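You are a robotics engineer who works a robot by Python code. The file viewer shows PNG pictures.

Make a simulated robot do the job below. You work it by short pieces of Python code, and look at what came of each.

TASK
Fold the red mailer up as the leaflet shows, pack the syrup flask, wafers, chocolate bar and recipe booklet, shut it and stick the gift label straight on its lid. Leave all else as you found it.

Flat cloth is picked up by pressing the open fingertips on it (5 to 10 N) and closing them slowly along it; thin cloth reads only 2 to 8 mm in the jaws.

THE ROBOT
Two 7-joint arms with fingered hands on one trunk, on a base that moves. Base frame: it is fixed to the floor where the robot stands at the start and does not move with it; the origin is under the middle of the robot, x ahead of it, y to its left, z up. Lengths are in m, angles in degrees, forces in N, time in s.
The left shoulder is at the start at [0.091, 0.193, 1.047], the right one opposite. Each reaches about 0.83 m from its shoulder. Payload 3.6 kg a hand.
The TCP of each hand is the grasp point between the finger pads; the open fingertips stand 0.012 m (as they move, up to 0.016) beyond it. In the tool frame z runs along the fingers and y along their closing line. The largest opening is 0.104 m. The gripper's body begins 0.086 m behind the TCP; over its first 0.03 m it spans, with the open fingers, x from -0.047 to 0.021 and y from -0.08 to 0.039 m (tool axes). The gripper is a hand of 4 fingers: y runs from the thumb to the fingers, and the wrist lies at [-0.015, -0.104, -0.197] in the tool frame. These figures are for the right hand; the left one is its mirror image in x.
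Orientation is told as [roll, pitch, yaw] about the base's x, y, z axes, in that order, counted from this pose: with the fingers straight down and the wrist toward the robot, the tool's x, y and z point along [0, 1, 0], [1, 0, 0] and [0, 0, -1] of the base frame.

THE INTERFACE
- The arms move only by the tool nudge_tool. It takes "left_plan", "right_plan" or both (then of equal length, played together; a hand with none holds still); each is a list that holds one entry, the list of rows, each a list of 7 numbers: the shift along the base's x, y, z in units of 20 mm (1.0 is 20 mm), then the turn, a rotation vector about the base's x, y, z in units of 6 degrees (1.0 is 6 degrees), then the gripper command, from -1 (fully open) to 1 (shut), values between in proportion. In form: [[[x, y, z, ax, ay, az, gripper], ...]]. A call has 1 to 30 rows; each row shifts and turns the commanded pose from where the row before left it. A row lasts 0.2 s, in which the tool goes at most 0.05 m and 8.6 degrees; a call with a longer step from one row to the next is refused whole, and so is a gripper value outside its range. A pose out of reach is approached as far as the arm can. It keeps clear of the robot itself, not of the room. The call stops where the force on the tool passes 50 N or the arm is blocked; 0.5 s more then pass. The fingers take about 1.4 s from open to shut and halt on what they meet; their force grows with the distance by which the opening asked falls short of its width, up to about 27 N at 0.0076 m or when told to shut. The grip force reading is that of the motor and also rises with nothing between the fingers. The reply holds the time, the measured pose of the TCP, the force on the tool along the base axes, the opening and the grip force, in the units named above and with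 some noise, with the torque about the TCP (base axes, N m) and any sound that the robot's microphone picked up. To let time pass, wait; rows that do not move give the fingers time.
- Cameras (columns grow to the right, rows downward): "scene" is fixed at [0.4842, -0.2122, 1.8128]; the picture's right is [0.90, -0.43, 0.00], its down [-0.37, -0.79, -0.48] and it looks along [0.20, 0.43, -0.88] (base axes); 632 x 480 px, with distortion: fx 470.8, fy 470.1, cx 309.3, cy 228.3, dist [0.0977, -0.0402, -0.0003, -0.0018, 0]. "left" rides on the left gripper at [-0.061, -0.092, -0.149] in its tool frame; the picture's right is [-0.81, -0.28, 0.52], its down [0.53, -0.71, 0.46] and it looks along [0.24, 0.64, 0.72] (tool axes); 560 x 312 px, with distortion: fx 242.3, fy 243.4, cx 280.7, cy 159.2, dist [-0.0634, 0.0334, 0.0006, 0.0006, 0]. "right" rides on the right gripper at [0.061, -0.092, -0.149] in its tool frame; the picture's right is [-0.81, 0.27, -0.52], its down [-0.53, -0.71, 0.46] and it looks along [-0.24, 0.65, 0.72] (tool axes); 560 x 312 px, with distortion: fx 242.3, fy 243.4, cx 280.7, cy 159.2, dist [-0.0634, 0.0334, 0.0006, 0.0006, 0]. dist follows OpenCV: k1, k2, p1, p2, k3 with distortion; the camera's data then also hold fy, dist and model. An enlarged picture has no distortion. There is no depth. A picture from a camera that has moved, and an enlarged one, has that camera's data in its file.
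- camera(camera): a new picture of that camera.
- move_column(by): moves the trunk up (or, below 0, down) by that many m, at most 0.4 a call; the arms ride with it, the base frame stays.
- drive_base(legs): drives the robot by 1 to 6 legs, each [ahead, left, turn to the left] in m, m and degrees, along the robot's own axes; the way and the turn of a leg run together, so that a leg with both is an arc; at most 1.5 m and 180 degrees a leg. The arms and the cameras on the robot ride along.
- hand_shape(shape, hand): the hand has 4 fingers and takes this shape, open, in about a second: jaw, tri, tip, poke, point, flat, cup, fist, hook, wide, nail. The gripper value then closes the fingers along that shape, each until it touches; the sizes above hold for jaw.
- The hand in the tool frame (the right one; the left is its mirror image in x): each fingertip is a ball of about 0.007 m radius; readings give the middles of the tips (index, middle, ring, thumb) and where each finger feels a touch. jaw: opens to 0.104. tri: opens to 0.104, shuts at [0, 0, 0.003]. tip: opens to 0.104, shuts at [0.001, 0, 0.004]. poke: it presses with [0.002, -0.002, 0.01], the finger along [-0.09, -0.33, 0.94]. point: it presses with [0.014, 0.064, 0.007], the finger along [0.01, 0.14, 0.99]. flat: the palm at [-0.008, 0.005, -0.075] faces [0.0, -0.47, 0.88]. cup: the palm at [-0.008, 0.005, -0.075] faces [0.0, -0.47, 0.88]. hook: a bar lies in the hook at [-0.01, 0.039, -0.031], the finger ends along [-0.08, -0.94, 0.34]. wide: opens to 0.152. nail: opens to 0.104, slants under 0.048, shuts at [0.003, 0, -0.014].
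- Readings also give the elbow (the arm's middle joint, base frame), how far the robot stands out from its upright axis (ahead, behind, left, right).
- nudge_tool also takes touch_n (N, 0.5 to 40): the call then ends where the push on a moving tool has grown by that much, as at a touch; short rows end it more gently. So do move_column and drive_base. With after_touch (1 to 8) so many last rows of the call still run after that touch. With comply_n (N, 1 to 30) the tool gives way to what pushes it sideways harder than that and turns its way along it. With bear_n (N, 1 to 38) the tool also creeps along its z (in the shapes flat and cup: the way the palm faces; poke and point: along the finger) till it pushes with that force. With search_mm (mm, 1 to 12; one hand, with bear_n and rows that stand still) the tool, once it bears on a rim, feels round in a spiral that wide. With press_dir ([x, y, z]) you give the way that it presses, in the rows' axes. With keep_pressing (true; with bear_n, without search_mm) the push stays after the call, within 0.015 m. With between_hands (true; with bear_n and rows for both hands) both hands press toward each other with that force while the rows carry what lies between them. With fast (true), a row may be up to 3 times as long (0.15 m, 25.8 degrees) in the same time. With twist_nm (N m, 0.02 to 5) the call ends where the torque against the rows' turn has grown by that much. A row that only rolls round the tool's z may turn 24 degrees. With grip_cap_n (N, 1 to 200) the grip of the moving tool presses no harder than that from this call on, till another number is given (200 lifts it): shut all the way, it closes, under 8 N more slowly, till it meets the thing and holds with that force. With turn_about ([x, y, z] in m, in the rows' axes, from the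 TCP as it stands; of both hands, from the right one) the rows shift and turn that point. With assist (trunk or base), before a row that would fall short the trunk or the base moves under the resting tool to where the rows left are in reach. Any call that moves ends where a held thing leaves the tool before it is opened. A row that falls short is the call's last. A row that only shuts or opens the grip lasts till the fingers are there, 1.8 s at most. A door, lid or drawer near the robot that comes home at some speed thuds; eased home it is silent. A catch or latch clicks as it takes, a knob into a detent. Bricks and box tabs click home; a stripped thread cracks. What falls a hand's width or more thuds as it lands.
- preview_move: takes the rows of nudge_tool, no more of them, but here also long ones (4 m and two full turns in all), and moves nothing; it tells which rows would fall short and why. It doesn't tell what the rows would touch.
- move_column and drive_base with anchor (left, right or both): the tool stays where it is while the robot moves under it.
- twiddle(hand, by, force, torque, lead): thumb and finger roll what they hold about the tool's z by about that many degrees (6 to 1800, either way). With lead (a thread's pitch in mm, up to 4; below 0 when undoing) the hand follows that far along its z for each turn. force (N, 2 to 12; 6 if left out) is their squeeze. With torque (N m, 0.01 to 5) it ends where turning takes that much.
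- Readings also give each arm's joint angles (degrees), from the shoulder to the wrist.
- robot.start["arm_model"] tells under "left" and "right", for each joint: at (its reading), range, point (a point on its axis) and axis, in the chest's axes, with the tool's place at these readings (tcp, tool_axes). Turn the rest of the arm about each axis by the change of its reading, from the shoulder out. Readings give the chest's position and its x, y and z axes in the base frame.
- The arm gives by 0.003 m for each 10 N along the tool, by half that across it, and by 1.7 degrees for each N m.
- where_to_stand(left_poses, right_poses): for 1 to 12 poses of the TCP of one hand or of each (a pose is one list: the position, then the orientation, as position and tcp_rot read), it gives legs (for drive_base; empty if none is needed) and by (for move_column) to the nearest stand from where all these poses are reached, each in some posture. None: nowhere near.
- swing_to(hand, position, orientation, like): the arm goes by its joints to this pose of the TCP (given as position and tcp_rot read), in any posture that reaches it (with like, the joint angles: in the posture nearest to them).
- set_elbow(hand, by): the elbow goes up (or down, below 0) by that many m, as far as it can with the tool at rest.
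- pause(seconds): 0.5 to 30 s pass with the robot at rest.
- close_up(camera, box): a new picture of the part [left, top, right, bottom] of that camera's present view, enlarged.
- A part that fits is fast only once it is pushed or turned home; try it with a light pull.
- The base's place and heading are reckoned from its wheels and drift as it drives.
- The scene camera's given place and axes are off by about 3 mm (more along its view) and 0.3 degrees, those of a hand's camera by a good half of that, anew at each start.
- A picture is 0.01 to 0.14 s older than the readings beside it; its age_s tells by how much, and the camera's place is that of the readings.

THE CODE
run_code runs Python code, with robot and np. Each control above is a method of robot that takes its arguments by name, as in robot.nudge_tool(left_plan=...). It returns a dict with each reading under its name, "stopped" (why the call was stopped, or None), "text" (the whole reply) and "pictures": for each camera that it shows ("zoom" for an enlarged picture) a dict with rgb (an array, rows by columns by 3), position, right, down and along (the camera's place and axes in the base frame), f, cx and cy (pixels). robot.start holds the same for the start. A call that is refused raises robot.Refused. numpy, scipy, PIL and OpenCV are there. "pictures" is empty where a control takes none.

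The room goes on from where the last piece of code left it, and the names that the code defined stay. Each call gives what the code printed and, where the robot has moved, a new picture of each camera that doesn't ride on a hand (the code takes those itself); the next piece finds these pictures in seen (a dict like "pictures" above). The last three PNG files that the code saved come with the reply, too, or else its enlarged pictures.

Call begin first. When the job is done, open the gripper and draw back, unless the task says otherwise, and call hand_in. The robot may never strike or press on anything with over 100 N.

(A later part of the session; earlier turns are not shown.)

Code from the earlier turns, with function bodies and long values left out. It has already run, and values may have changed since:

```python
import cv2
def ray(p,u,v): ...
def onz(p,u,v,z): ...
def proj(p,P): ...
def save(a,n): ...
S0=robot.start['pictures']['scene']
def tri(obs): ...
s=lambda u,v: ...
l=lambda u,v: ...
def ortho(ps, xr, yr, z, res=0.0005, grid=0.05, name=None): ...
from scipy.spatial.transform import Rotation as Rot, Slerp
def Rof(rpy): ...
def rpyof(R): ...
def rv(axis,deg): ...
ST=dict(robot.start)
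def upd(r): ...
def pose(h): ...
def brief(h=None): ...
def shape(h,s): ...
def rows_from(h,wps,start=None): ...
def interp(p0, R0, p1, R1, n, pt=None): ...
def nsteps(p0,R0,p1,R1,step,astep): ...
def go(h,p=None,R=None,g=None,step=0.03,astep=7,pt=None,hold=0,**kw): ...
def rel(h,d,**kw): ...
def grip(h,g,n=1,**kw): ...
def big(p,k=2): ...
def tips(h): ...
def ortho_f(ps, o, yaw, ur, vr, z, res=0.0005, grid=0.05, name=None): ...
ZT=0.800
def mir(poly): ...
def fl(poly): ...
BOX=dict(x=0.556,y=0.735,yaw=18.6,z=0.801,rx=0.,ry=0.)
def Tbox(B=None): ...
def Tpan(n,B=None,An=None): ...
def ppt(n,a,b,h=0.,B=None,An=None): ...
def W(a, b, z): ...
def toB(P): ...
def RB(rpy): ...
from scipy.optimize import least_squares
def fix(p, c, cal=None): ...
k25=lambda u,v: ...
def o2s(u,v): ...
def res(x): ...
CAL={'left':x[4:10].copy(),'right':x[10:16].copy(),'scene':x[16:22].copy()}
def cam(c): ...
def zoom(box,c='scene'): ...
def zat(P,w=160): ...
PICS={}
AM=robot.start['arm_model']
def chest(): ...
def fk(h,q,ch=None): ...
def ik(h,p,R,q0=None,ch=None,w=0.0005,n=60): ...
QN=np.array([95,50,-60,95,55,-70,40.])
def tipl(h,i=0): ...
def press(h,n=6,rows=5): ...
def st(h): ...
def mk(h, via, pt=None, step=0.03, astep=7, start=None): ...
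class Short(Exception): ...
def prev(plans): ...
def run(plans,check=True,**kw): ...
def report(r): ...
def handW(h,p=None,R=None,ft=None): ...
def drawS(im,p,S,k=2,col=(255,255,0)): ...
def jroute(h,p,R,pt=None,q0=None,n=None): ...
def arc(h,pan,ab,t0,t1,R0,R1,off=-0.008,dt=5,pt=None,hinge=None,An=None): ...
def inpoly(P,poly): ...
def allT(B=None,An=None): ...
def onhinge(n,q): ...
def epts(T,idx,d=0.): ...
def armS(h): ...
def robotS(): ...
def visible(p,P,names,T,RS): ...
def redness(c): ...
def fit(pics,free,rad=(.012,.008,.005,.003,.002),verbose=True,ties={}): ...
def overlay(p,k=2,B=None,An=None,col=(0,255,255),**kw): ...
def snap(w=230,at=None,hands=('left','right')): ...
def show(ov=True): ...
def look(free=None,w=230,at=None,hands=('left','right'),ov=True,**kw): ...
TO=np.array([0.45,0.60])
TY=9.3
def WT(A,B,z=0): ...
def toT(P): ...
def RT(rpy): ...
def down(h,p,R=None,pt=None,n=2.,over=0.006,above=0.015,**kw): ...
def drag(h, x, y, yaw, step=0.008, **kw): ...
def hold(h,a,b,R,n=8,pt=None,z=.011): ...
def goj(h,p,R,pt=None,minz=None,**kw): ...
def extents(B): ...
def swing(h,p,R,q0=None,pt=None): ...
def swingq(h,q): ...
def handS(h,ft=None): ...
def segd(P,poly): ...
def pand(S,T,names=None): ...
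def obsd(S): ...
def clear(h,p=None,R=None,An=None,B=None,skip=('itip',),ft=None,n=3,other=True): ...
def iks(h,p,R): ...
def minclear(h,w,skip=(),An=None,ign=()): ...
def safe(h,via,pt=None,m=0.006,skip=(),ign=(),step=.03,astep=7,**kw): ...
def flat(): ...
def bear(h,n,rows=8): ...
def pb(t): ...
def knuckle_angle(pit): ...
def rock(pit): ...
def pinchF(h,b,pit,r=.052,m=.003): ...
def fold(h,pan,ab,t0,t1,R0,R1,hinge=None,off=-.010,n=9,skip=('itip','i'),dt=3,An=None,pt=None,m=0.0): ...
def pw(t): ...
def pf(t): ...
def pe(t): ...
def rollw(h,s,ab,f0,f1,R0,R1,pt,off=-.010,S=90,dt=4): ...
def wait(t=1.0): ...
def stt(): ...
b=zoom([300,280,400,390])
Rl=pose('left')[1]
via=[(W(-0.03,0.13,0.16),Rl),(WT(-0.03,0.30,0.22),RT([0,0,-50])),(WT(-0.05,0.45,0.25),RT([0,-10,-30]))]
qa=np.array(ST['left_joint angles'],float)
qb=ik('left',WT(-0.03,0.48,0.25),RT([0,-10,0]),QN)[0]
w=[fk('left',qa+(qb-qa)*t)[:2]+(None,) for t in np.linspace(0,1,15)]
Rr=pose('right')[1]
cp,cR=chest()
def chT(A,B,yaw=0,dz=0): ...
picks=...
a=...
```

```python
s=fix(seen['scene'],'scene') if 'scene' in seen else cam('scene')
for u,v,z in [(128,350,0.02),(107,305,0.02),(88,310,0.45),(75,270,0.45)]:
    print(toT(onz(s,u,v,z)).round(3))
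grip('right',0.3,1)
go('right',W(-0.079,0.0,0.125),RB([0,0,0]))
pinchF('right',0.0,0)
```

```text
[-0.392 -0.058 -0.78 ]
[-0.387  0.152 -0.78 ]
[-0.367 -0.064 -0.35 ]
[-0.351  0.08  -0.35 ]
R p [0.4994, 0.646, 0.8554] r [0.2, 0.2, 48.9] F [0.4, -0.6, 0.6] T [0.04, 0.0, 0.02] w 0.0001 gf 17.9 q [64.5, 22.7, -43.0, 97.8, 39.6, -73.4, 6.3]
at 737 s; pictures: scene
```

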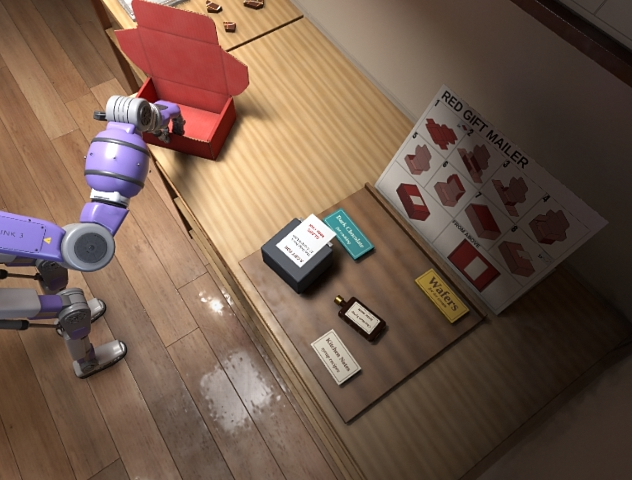

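```python
go('right',pose('right')[0]+[0,0,0.0015])
P=WT(0.145,0.02); drag('right',P[0],P[1],TY+25,touch_n=8); brief('right')
P=WT(0.15,-0.12); drag('right',P[0],P[1],TY-12,touch_n=8); brief('right')
go('right',pose('right')[0]-[0,0,0.0015])
look(['x','y','yaw'],w=200,hands=('right',),rad=(.025,.015,.008,.005,.003,.002))
print(toT([BOX['x'],BOX['y'],0.8]),BOX['yaw']-TY)
```

```text
R p [0.5245, 0.5993, 0.8563] r [0.1, 0.0, 34.2] F [0.3, 0.9, -0.2] T [0.02, -0.01, 0.08] w 0.0001 gf 17.7 q [62.6, 25.9, -39.8, 99.2, 33.0, -74.8, 17.5]
R p [0.5383, 0.5113, 0.8569] r [0.4, 0.3, -2.8] F [-0.7, 0.4, -0.4] T [-0.01, -0.01, 0.03] w 0.0001 gf 18.5 q [56.4, 27.1, -32.3, 104.3, 13.6, -88.2, 45.5]
fit {'x': 613.5, 'y': 504.6, 'yaw': -4.6} med 0.51
[ 0.1459 -0.1206  0.    ] -13.90115705835549
at 745 s; pictures: scene, a.png, b.png
```

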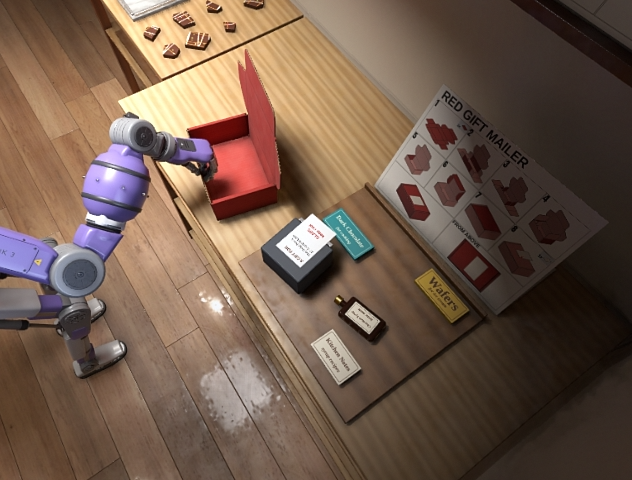

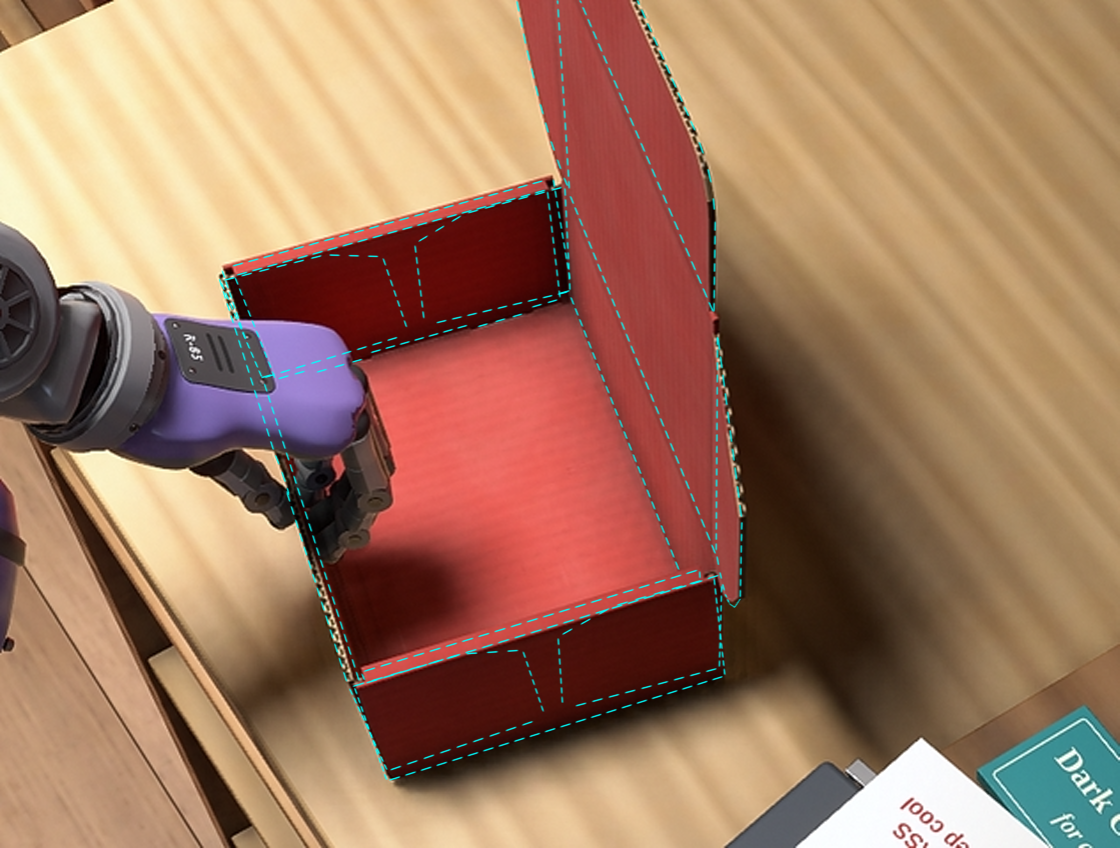

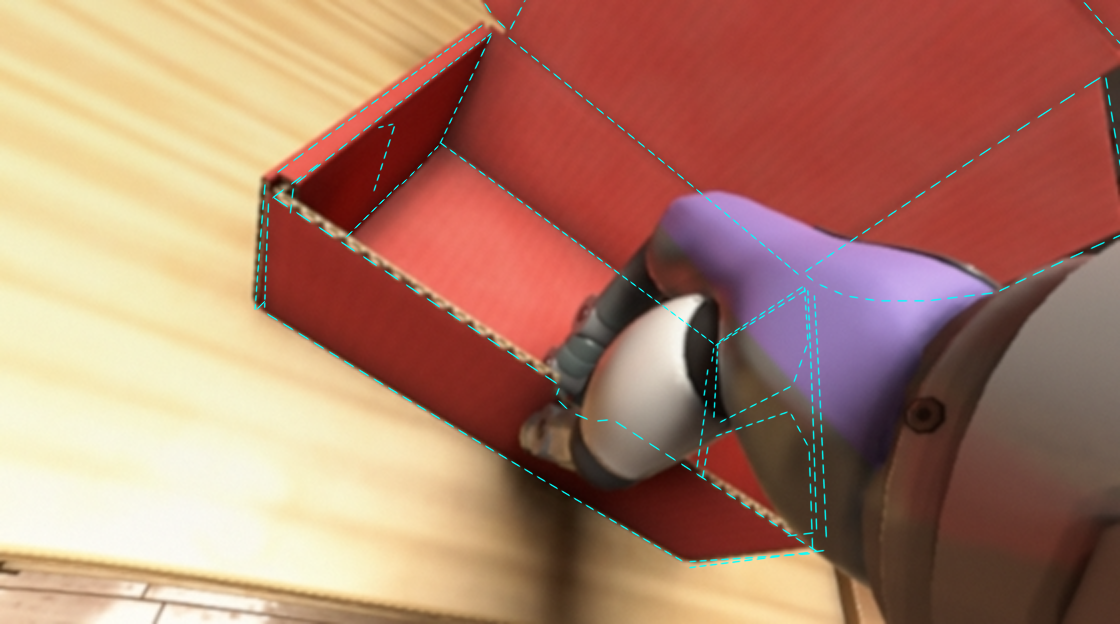

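```python
grip('right',0.4,1,grip_cap_n=200)
Rr=pose('right')[1]
go('right',pose('right')[0]+[0,0,0.07],step=0.015)
safe('right',[(WT(0.0,-0.18,0.24),RT([0,-5,0]))]); st('right')
safe('left',[(WT(-0.11,0.55,0.25),RT([0,0,0]))]); st('left')
rp=np.array(ST['robot x, y, heading']); print(toT([rp[0],rp[1],0]))
r=upd(robot.drive_base(legs=[[0,-0.41,0],[0.15,0,0]])); report(r)
rp=np.array(ST['robot x, y, heading']); print(rp,toT([rp[0],rp[1],0]),toT(pose('left')[0]),toT(pose('right')[0]))
```

```text
R tip [-0.1067 -0.0819  0.2394] rB [-0. -5. 14.] F_B [-0.27 -0.42 -0.3 ] q [  63.   50.  -16.  130.   46. -101.   39.] touch None
L tip [-0.3894  0.5864  0.2458] rB [ 0.  0. 14.] F_B [-0.52  0.26 -0.1 ] q [ 82. 115. -58. 115. 100. -48.   5.] touch None
[-0.4862  0.0669 -0.8   ]
[0.1683 0.2143 9.6   ] [-0.3403 -0.3351 -0.8   ] [0.0315 0.1484 0.2503] [ 0.1475 -0.5793  0.2408]
at 756 s; pictures: scene
```

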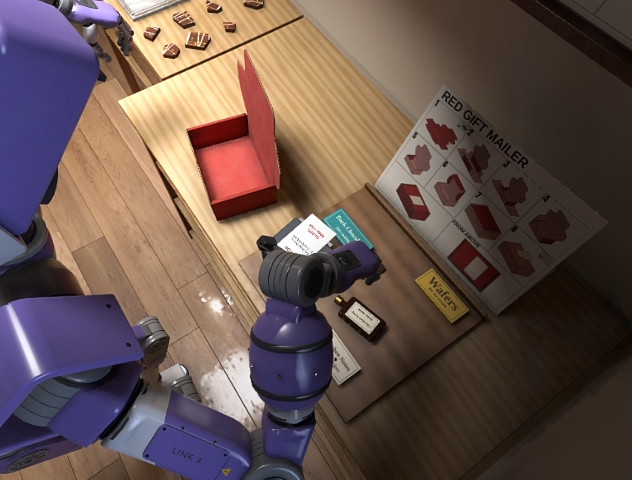

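```python
V1=cam('right'); VL=cam('left')
save(big(V1),'a.png'); save(overlay(VL,2),'b.png'); save(overlay(V1,2),'a.png')
```

```text
at 756 s; pictures: b.png, a.png
```

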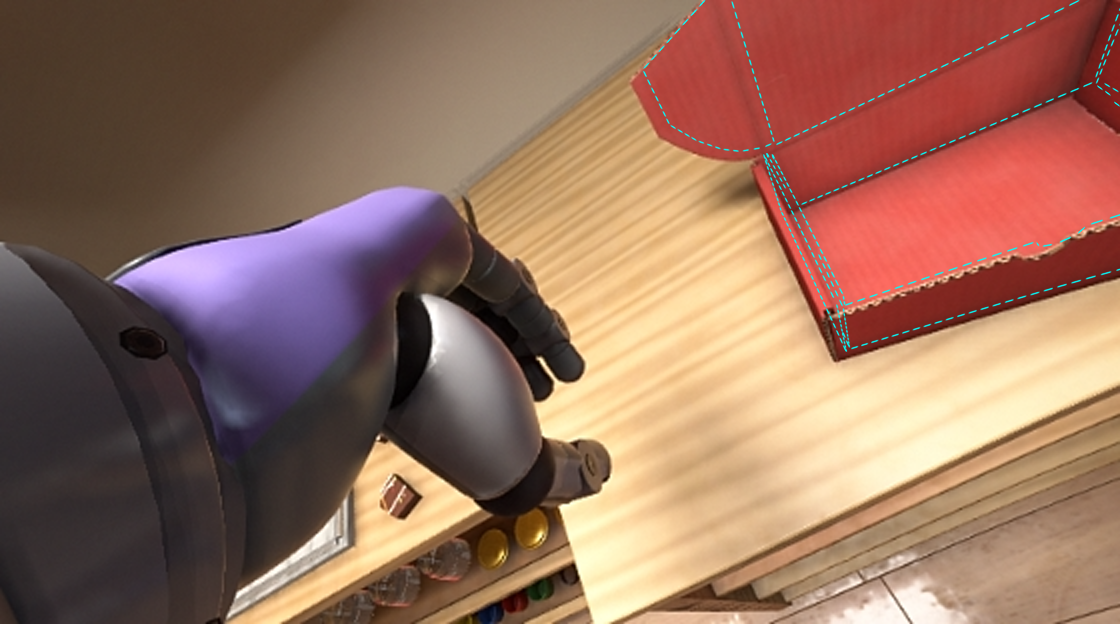

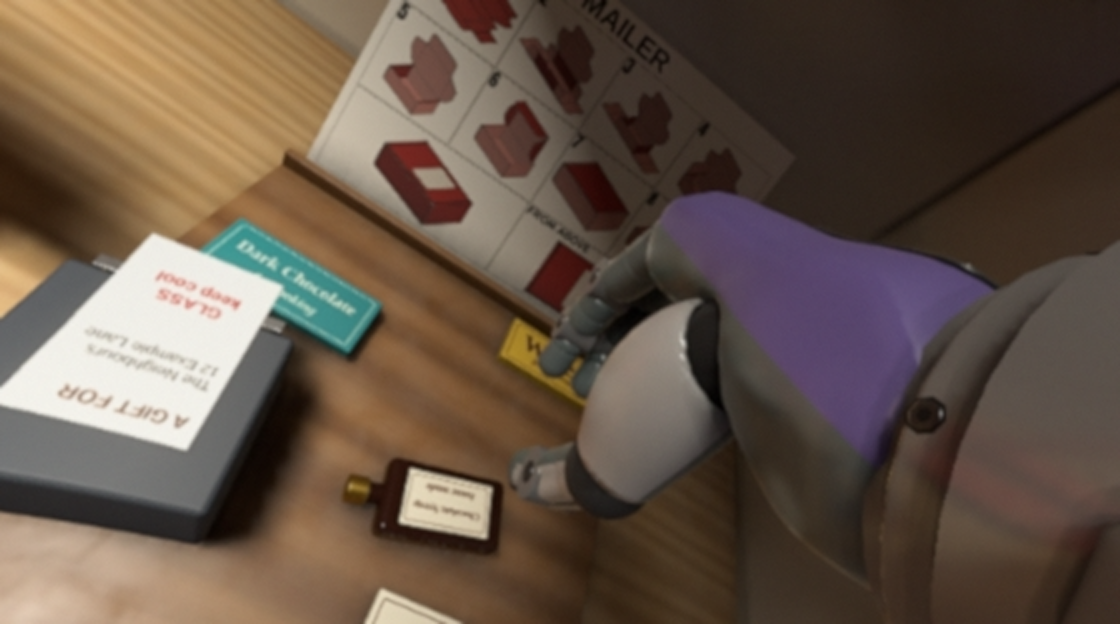

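```python
VS=[V1]
for P,rp in [((0.24,-0.56,0.17),[0,0,0]),((0.28,-0.76,0.13),[0,0,0]),((0.16,-0.73,0.11),[0,0,0])]:
    safe('right',[(WT(*P),RT(rp))],m=0.02); wait(0.5); VS.append(cam('right'))
save(np.vstack([np.hstack([VS[1]['rgb'],VS[2]['rgb']]),np.hstack([VS[3]['rgb'],VS[0]['rgb']])]),'a.png')
SZ={'lab':a if False else None}
```

```text
at 762 s; pictures: scene, a.png
```

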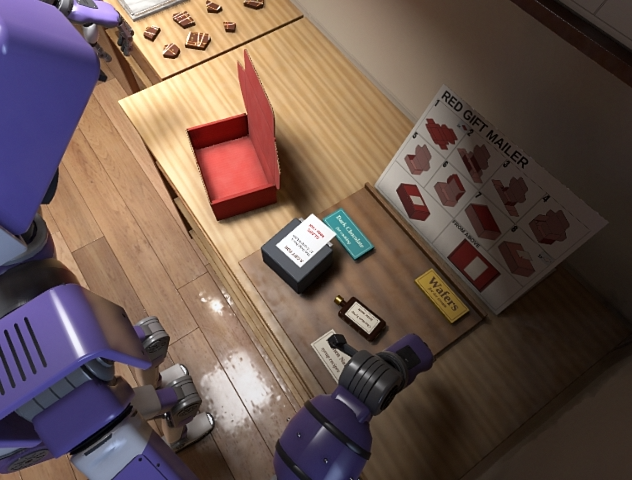

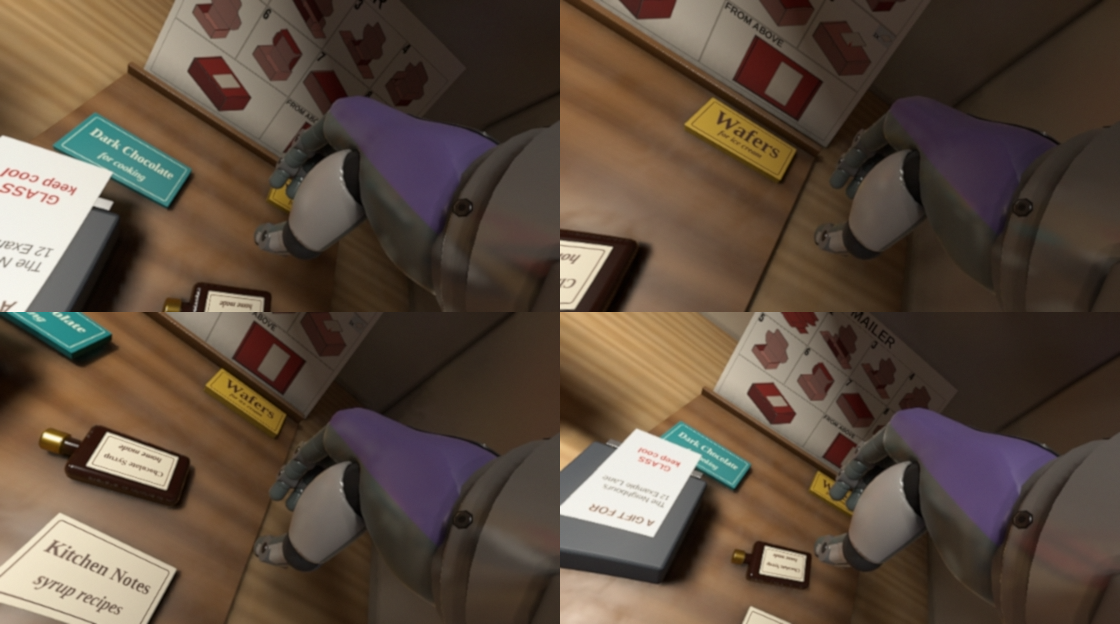

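```python
Za=zoom([255,195,385,295]); Zc=zoom([400,255,490,330]); Zb=b
print(Zb['rgb'].shape)
ITEM={'lab':(Za,[(278,89),(394,187),(222,347),(106,241)],0.09),
 'choc':(Za,[(416,62),(575,249),(481,311),(326,118)],0.027),
 'flask':(Zb,[(342,95),(448,180),(398,237),(294,151)],0.037),
 'book':(Zb,[(241,214),(363,386),(266,457),(143,281)],0.026),
 'waf':(Zc,[(237,86),(469,349),(358,433),(126,162)],0.028)}
def patch(p,C,eu,ev,hu,hv,res=0.0005):
    U,V=np.meshgrid(np.arange(-hu,hu+1e-9,res),np.arange(-hv,hv+1e-9,res));P=C+U[...,None]*eu+V[...,None]*ev
    uv=proj(p,P).astype(np.float32);return cv2.remap(p['rgb'].astype(np.float32),uv[...,0],uv[...,1],cv2.INTER_CUBIC),uv
def match(k,v,z,m=0.03):
    Z,cs,_=ITEM[k];X=np.array([onz(Z,u,w,ZT+z) for u,w in cs]);C=X.mean(0)
    eu=(X[1]-X[0]+X[2]-X[3]);L=np.linalg.norm(eu)/2;eu/=2*L;ev=np.cross([0,0,1],eu);Wd=abs((X[3]-X[0]+X[2]-X[1])@ev)/2
    t,_=patch(Z,C,eu,ev,L/2,Wd/2);t=cv2.GaussianBlur(t,(0,0),2).mean(2)
    s,uv=patch(v,C,eu,ev,L/2+m,Wd/2+m);s=s.mean(2)
    hp=lambda x:x-cv2.GaussianBlur(x,(0,0),10)
    r=cv2.matchTemplate(hp(s),hp(t)[6:-6,6:-6],cv2.TM_CCOEFF_NORMED);j,i=np.unravel_index(r.argmax(),r.shape)
    d=np.array([i-(r.shape[1]-1)/2,j-(r.shape[0]-1)/2])*0.0005
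    P=C+d[0]*eu+d[1]*ev
    return C,P,float(r.max()),L,Wd,np.degrees(np.arctan2(eu[1],eu[0]))-TY
OB=[]
for k in ITEM:
    for i,v in enumerate(VS):
        C,P,sc,L,Wd,yw=match(k,v,ITEM[k][2]);print(k,i,(toT(P)-toT(C)).round(4)[:2],round(sc,2),round(L,4),round(Wd,4),round(yw,1),toT(C).round(3))
        if sc>0.55: OB.append((k,i,proj(ITEM[k][0],C),proj(v,P)))
```

```text
(479, 632, 3)
lab 0 [0.0004 0.0108] 0.73 0.0751 0.1128 -78.8 [ 0.17  -0.421  0.09 ]
lab 1 [0.0006 0.0098] 0.17 0.0751 0.1128 -78.8 [ 0.17  -0.421  0.09 ]
lab 2 [-0.0388  0.0259] 0.0 0.0751 0.1128 -78.8 [ 0.17  -0.421  0.09 ]
lab 3 [-0.0388  0.0259] 0.0 0.0751 0.1128 -78.8 [ 0.17  -0.421  0.09 ]
choc 0 [0.0014 0.0115] 0.74 0.1294 0.0573 -89.6 [ 0.278 -0.434  0.027]
choc 1 [0.0009 0.01  ] 0.93 0.1294 0.0573 -89.6 [ 0.278 -0.434  0.027]
choc 2 [-0.0013 -0.033 ] 0.04 0.1294 0.0573 -89.6 [ 0.278 -0.434  0.027]
choc 3 [0.0029 0.0105] 0.37 0.1294 0.0573 -89.6 [ 0.278 -0.434  0.027]
flask 0 [0.0019 0.0129] 0.78 0.0648 0.038 -75.6 [ 0.179 -0.62   0.037]
flask 1 [-0.0289 -0.0121] 1.0 0.0648 0.038 -75.6 [ 0.179 -0.62   0.037]
flask 2 [ 0.0359 -0.0171] 0.37 0.0648 0.038 -75.6 [ 0.179 -0.62   0.037]
flask 3 [0.0015 0.0081] 0.82 0.0648 0.038 -75.6 [ 0.179 -0.62   0.037]
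book 0 [0.0285 0.018 ] 0.22 0.0987 0.0569 -89.9 [ 0.086 -0.651  0.026]
book 1 [-0.0331  0.0329] 0.0 0.0987 0.0569 -89.9 [ 0.086 -0.651  0.026]
book 2 [-0.0331  0.0329] 0.0 0.0987 0.0569 -89.9 [ 0.086 -0.651  0.026]
book 3 [0.0025 0.008 ] 0.66 0.0987 0.0569 -89.9 [ 0.086 -0.651  0.026]
waf 0 [0.0004 0.015 ] 0.34 0.1182 0.0513 -89.7 [ 0.356 -0.674  0.028]
waf 1 [0.0004 0.0125] 0.19 0.1182 0.0513 -89.7 [ 0.356 -0.674  0.028]
waf 2 [-0.0001  0.0095] 0.87 0.1182 0.0513 -89.7 [ 0.356 -0.674  0.028]
waf 3 [-0.0006  0.01  ] 0.81 0.1182 0.0513 -89.7 [ 0.356 -0.674  0.028]
at 762 s; pictures: 975_zoom.png, 976_zoom.png
```

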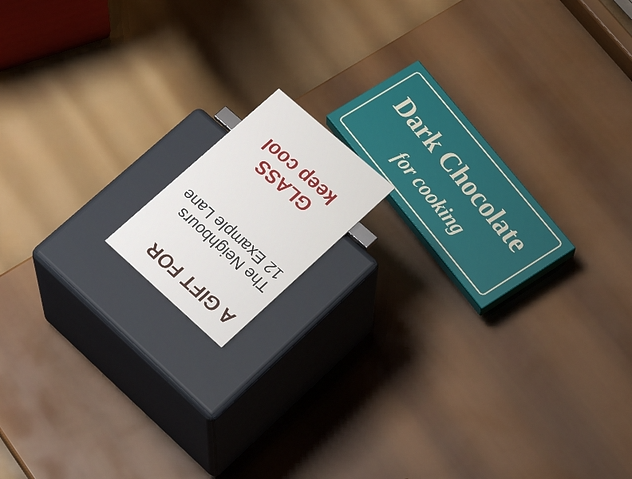

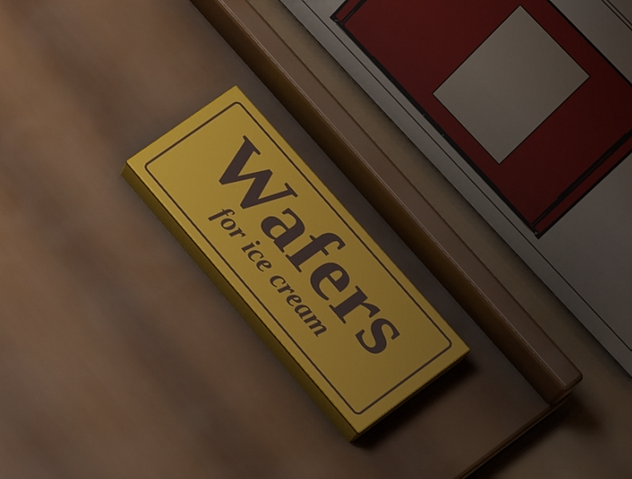

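```python
OB2=[o for o in OB if not(o[0]=='flask' and o[1]==1)]
keys=list(ITEM)
def xf(P,d): 
    c=WT(0.2,-0.55); return c+rv([0,0,1],d[2])@(P-c)+[d[0],d[1],0]
def res(x):
    d=x[:3];out=[]
    for k,i,us,uv in OB2:
        z=x[3+keys.index(k)];P=xf(onz(ITEM[k][0],us[0],us[1],ZT+z),d);v=VS[i]
        out+=list((proj(v,P)-uv))
    out+=[(x[3+j]-ITEM[k][2])*100 for j,k in enumerate(keys)]+[d[2]*1.0]
    return out
sol=least_squares(res,[0,0.01,0]+[ITEM[k][2] for k in keys]);print(sol.x.round(4),np.round(sol.fun,1))
B0=dict(BOX)
VL['RS']=robotS()
fit([VL],['x','y','yaw'],rad=(.02,.012,.008,.005,.003,.002)); B1=dict(BOX); BOX.update(B0)
Zbox=zat(W(0.03,0,0.06),200);Zbox['RS']=robotS();fit([Zbox],['x','y','yaw'],rad=(.008,.005,.003,.002)); B2=dict(BOX)
print(B1['x']-B2['x'],B1['y']-B2['y'],B1['yaw']-B2['yaw'])
print(type(TO),TO,TY)
```

```text
[0.0006 0.0093 0.3223 0.0809 0.0232 0.0303 0.028  0.0228] [ 0.9  0.8  0.5  0.9  0.1 -0.2  0.4  0.3 -0.7  0.1 -0.5 -0.3  0.4 -1.2 -0.5 -0.  -0.9 -0.4 -0.7  0.2 -0.5  0.3]
fit {'x': 608.3, 'y': 519.7, 'yaw': -4.9} med 0.58
fit {'x': 611.9, 'y': 504.4, 'yaw': -4.5} med 0.52
-0.0036386085151477454 0.015323834408608517 -0.360893958386459
<class 'numpy.ndarray'> [0.45 0.6 ] 9.3
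at 762 s; pictures: 977_zoom.png
```

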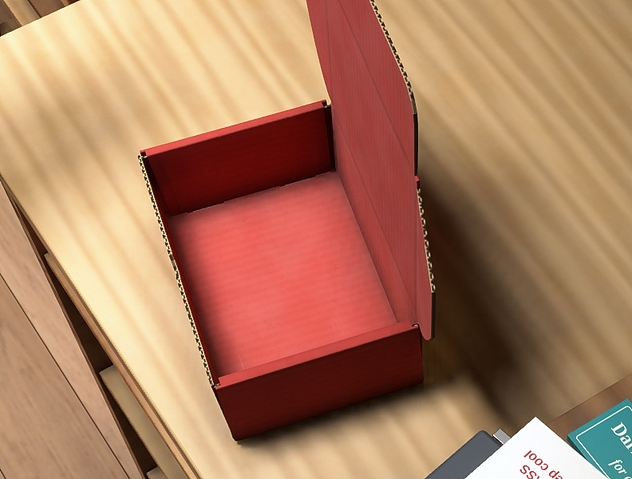

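```python
def redrift(dx,dy,dyaw,c):
    global TO,TY
    Rz=rv([0,0,1],dyaw);c=np.array([c[0],c[1],0.]);f=lambda P:c+Rz@(np.array(P,float)-c)+[dx,dy,0]
    TO=f([TO[0],TO[1],0])[:2];TY=TY+dyaw
    P=f([BOX['x'],BOX['y'],0]);BOX.update(x=P[0],y=P[1],yaw=BOX['yaw']+dyaw)
    s=fix(S0,'scene');raw=s['raw'];M=np.stack([raw['right'],raw['down'],raw['along']],1);M2=Rz@np.stack([s['right'],s['down'],s['along']],1)
    CAL['scene']=np.r_[M.T@(f(s['position'])-raw['position']),Rot.from_matrix(M.T@M2).as_rotvec()]
redrift(sol.x[0],sol.x[1],sol.x[2],WT(0.2,-0.55))
Za,Zb,Zc=[fix(z,'scene') for z in (Za,Zb,Zc)]
for k,Z,z in [('lab',Za,0.081),('choc',Za,0.0232),('flask',Zb,0.0303),('book',Zb,0.024),('waf',Zc,0.0228)]:
    ITEM[k]=(Z,ITEM[k][1],z); X=np.array([toT(onz(Z,u,w,ZT+z)) for u,w in ITEM[k][1]]); print(k,X.mean(0).round(4),X[:,:2].round(3).tolist())
o1=ortho_f([Zb],TO,TY,(0.04,0.25),(-0.72,-0.52),ZT+0.026,res=0.0004,grid=0.02)
o2=ortho_f([VS[3]],TO,TY,(0.04,0.25),(-0.72,-0.52),ZT+0.026,res=0.0004,grid=0.02)
save(np.hstack([o1,o2]),'a.png')
```

```text
lab [ 0.1721 -0.4171  0.081 ] [[0.22, -0.369], [0.235, -0.443], [0.124, -0.466], [0.109, -0.391]]
choc [ 0.2794 -0.4329  0.0232] [[0.307, -0.367], [0.309, -0.497], [0.251, -0.498], [0.25, -0.369]]
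flask [ 0.1806 -0.6186  0.0303] [[0.191, -0.582], [0.207, -0.646], [0.17, -0.655], [0.154, -0.592]]
book [ 0.0867 -0.6511  0.024 ] [[0.116, -0.602], [0.115, -0.7], [0.059, -0.701], [0.058, -0.602]]
waf [ 0.3586 -0.673   0.0228] [[0.384, -0.614], [0.385, -0.732], [0.333, -0.733], [0.332, -0.614]]
at 762 s; pictures: a.png
```

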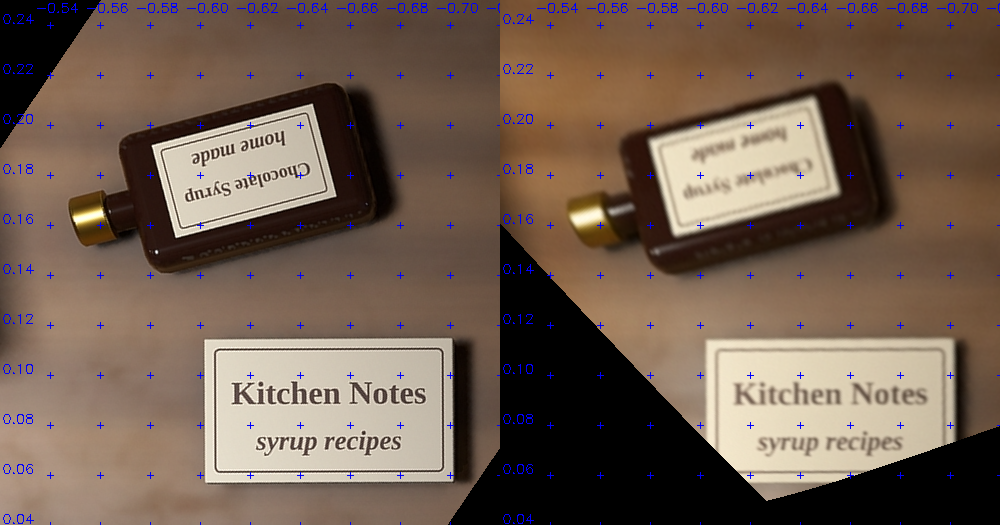

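```python
def gw(w): return 1-2*w/0.104
Rf=RT([0,0,14]); Cf=WT(0.1806,-0.6186,0.0)+Rf[:,0]*0.008
safe('right',[(Cf+[0,0,0.075],Rf)],m=0.01)
shape('right','tri'); grip('right',gw(0.07),1); print(ST['right_fingertips'],ST['right_grip_width'])
shape('right','jaw'); grip('right',gw(0.074),1); print(ST['right_fingertips'],ST['right_grip_width'])
for bb in (0.04,-0.04):
    for z in (0.013,0.06,0.12): print(bb,z,clear('right',W(0.012,bb,z),RB([0,0,90]),skip=(),n=4), ik('right',W(0.012,bb,z),RB([0,0,90]))[0].round())
v=cam('right'); 
o2=ortho_f([v],TO,TY,(0.08,0.29),(-0.72,-0.52),ZT+0.030,res=0.0004,grid=0.02); save(o2,'a.png'); save(big(v),'b.png')
```

```text
[[0.0091, 0.0423, 0.0045], [-0.0085, 0.0424, 0.0034], [-0.0242, -0.0074, -0.0548], [0.0, -0.0421, 0.0024]] 0.0673
[[0.0058, 0.0431, 0.0036], [-0.011, 0.0442, 0.0039], [-0.0267, 0.0451, 0.0002], [0.0001, -0.0437, 0.0027]] 0.0716
0.04 0.013 base/mtip:-0 table/mtip:2 IL/m:5 BL/m:7 [ 86. -17. -75.  42.  69. -50. -25.]
0.04 0.06 TL/m:11 IL/m:11 BL/m:15 SL/m:16 [ 90. -14. -74.  50.  68. -55. -19.]
0.04 0.12 tuck/wrist:24 lid/palm:28 TL/mtip:37 IL/mtip:37 [ 96. -13. -73.  56.  70. -60. -14.]
-0.04 0.013 base/mtip:-0 table/mtip:2 WR/wrist:7 IR/th:9 [ 76.  -0. -65.  71.  56. -60. -19.]
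-0.04 0.06 TR/ttip:15 IR/ttip:15 BR/ttip:20 SR/ttip:21 [ 80.   1. -65.  76.  58. -65. -15.]
-0.04 0.12 lid/palm:28 tuck/palm:30 TR/ttip:38 IR/ttip:38 [ 87.   2. -64.  80.  62. -70.  -9.]
at 768 s; pictures: scene, a.png, b.png
```

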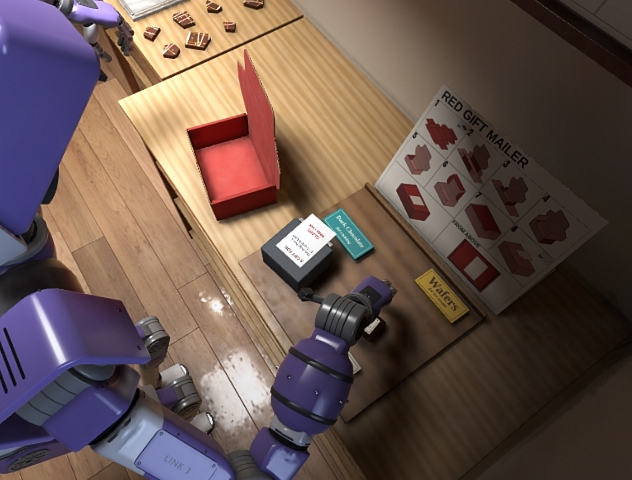

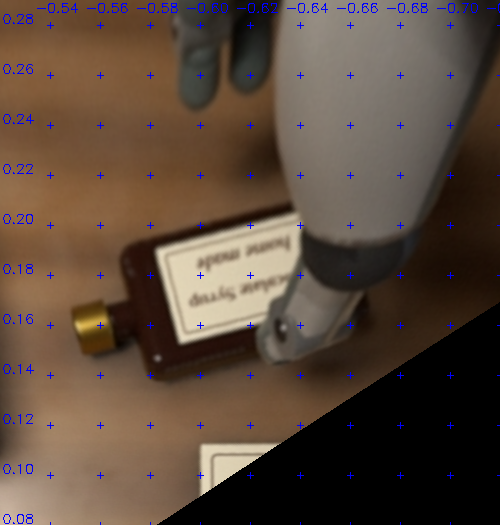

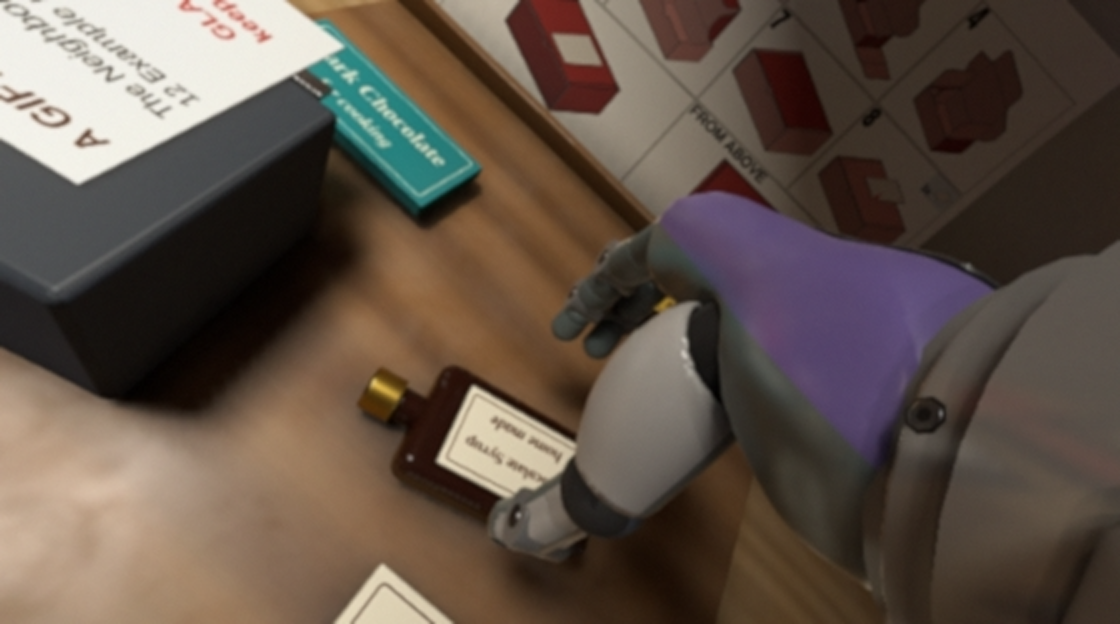

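```python
go('right',Cf+[0,0,0.040],Rf,step=0.015)
go('right',Cf+[0,0,0.016],Rf,step=0.0025,touch_n=2); brief('right'); print([toT(t).round(4) for t in tips('right')],ST.get('right_touch'))
```

```text
STOPPED: stopped in row 9 (right hand): the force on the tool changed by as much as was asked; the commanded 
R p [0.7264, 0.0364, 0.8243] r [-0.1, -0.2, 23.5] F [-0.2, 0.3, 0.7] T [0.01, -0.04, 0.0] w 0.0727 gf 0.0 q [42.7, 47.7, -22.1, 104.9, 42.5, -63.2, 13.5]
[array([ 0.2204, -0.5934,  0.0207]), array([ 0.2248, -0.61  ,  0.0206]), array([ 0.2294, -0.625 ,  0.0243]), array([ 0.1353, -0.6212,  0.021 ])] [None, [-0.0077, 0.0442, 0.0123], None, None]
at 772 s; pictures: scene
```

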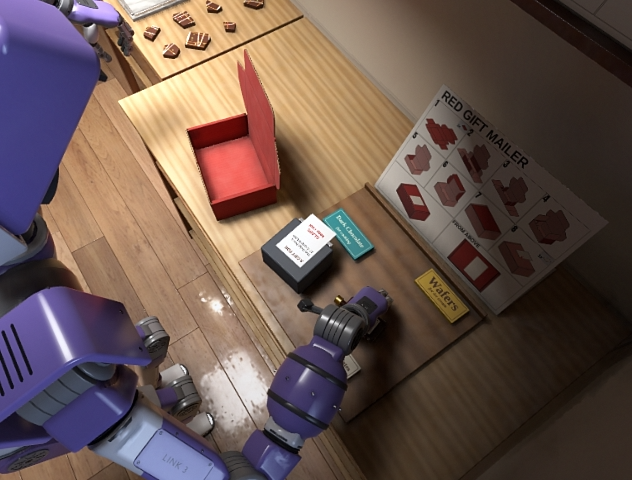

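```python
go('right',pose('right')[0]+[0,0,0.0008],Rf)
grip('right',1.0,2,grip_cap_n=14); brief('right'); print(ST.get('right_touch'))
pk=pose('right')
go('right',pk[0]+[0,0,0.03],Rf,step=0.006); wait(0.6); brief('right'); print(ST.get('right_mean force'),ST.get('right_touch'))
v=cam('right'); save(big(v),'b.png')
```

```text
R p [0.725, 0.0345, 0.8251] r [0.3, 0.2, 24.1] F [-0.5, 1.4, 0.0] T [-0.03, 0.02, 0.01] w 0.0507 gf 14.0 q [43.1, 47.9, -22.1, 104.5, 43.7, -63.4, 12.7]
[[0.0064, 0.0256, 0.0037], [-0.0108, 0.0251, 0.0038], [-0.0274, 0.0254, -0.0005], [0.0004, -0.0308, 0.0027]]
R p [0.7247, 0.0359, 0.8533] r [0.0, 0.0, 23.6] F [-0.3, 0.1, -2.2] T [-0.01, -0.04, -0.03] w 0.0484 gf 14.1 q [44.7, 49.4, -20.9, 107.9, 44.8, -67.4, 14.7]
[0.29, -0.07, -1.97] [[0.0056, 0.0253, 0.0037], [-0.0113, 0.0258, 0.0044], [-0.0279, 0.0251, 0.0005], [0.0, -0.0303, 0.0025]]
at 776 s; pictures: scene, b.png
```

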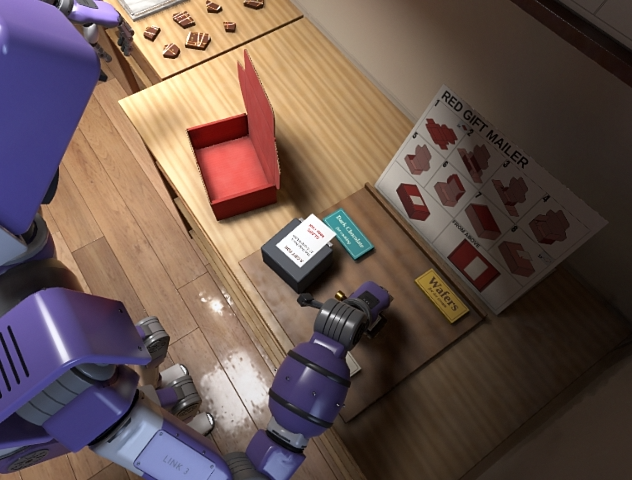

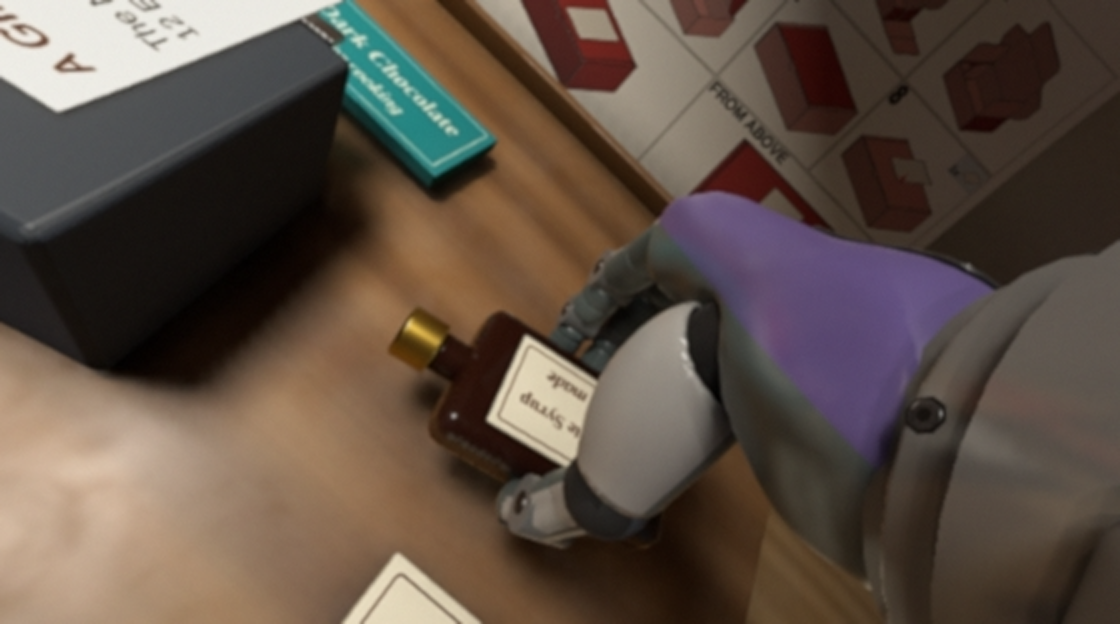

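```python
via=[(WT(0.17,-0.61,0.15),Rf),(WT(0.08,-0.45,0.16),RT([0,0,40])),(W(-0.025,-0.16,0.15),RB([0,0,80])),(W(-0.01,0.0,0.13),RB([0,0,90]))]
print(minclear('right',mk('right',via,None,.008,3)))
safe('right',via,m=0.02,step=0.025); wait(0.5); brief('right')
snap(200,hands=('right',)); B0=dict(BOX)
fit([PICS['right']],['x','y','yaw']); B1=dict(BOX); BOX.update(B0)
fit([PICS['scene']],['x','y','yaw']); print(B0)
show()
```

```text
(0.032, 'board', 'mtip', 0, 80)
R p [0.6014, 0.5129, 0.9324] r [-0.5, 0.1, 85.5] F [0.4, -0.8, -1.4] T [0.04, -0.01, -0.02] w 0.0489 gf 14.1 q [87.0, -6.2, -62.2, 75.7, 56.7, -72.0, -7.7]
fit {'x': 611.9, 'y': 515.8, 'yaw': -3.2} med 0.42
fit {'x': 608.7, 'y': 507.0, 'yaw': -4.5} med 0.24
{'x': np.float64(0.6102105431123309), 'y': np.float64(0.5129937393113005), 'yaw': np.float64(-4.201000533710354), 'z': 0.801, 'rx': 0, 'ry': 0}
at 782 s; pictures: scene, a.png, b.png
```

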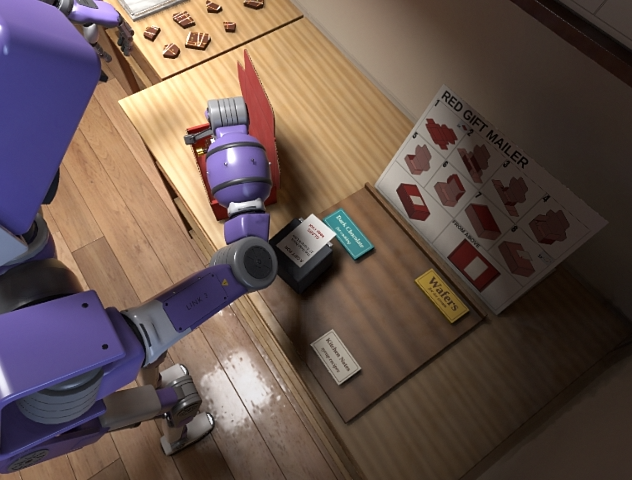

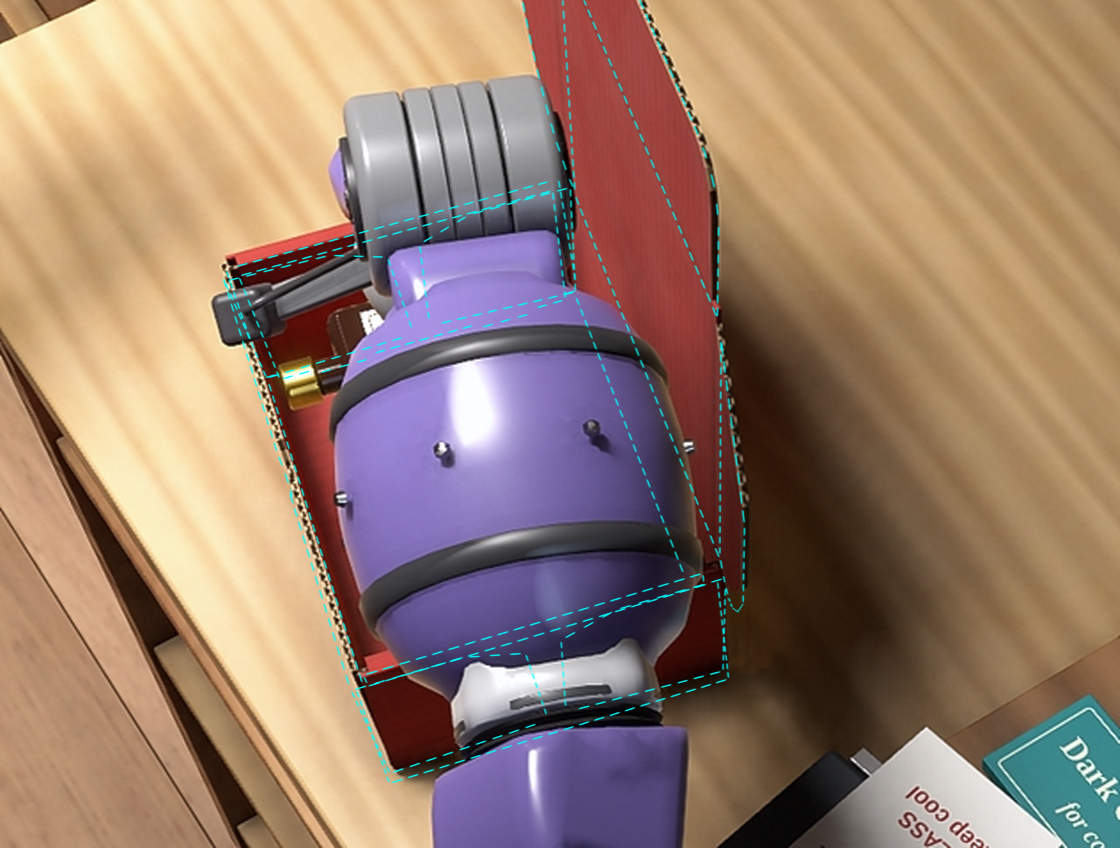

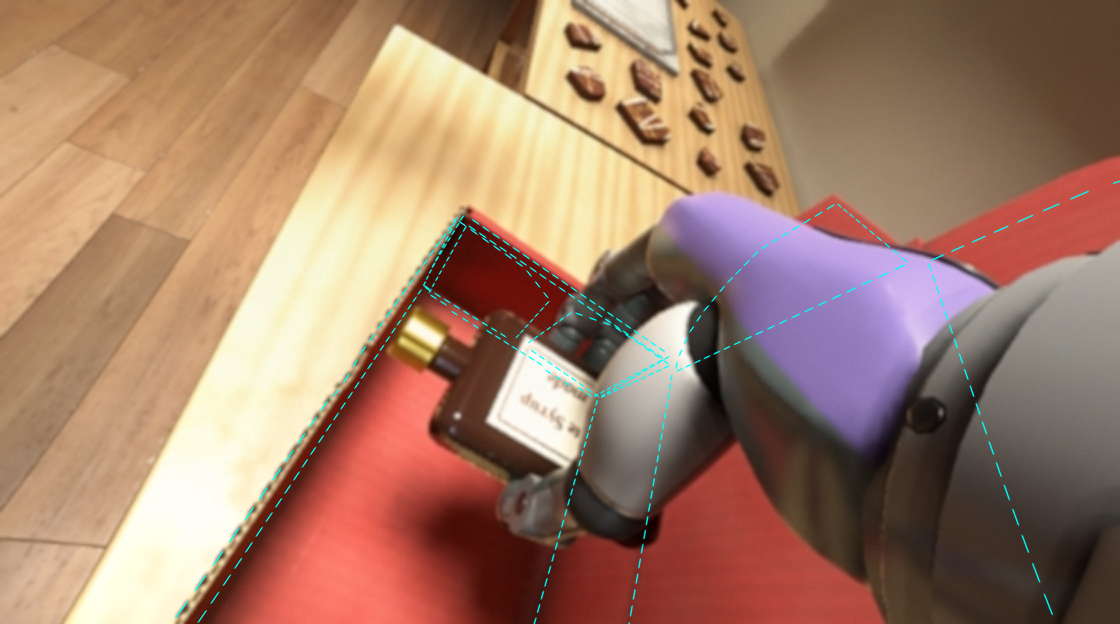

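```python
BOX.update(x=0.6108,y=0.5145,yaw=-4.0)
Rp=RB([0,0,90])
safe('right',[(W(0.006,0.036,0.11),Rp)],m=0.01)
r=go('right',W(0.009,0.038,0.028),Rp,step=0.005,touch_n=3); st('right')
if not r['stopped']:
    r=go('right',W(0.009,0.038,0.009),Rp,step=0.002,touch_n=2.5); st('right'); print(toB(pose('right')[0]))
v=cam('right'); save(overlay(v,2),'b.png')
```

```text
R tip [0.0019 0.0658 0.0265] rB [ 0. -0. 90.] F_B [-0.29 -0.12 -0.8 ] q [ 92. -14. -85.  48.  77. -47. -19.] touch [[0.0068, 0.0253, 0.0039], [-0.0097, 0.0249, 0.0027], [-0.0279, 0.0233, 0.0001], [0.0006, -0.0306, 0.0026]]
STOPPED: stopped in row 10 (right hand): the force on the tool changed by as much as was asked; the commanded
R tip [0.0012 0.0672 0.013 ] rB [ 0. -0. 90.] F_B [ 0.   0.  -1.9] q [ 90. -15. -84.  45.  77. -46. -22.] touch [[0.0059, 0.0254, 0.0034], [-0.0116, 0.0252, 0.0034], [-0.0284, 0.0249, -0.0004], [0.0002, -0.0314, 0.0035]]
[0.0071 0.0369 0.0164]
at 789 s; pictures: scene, b.png
```

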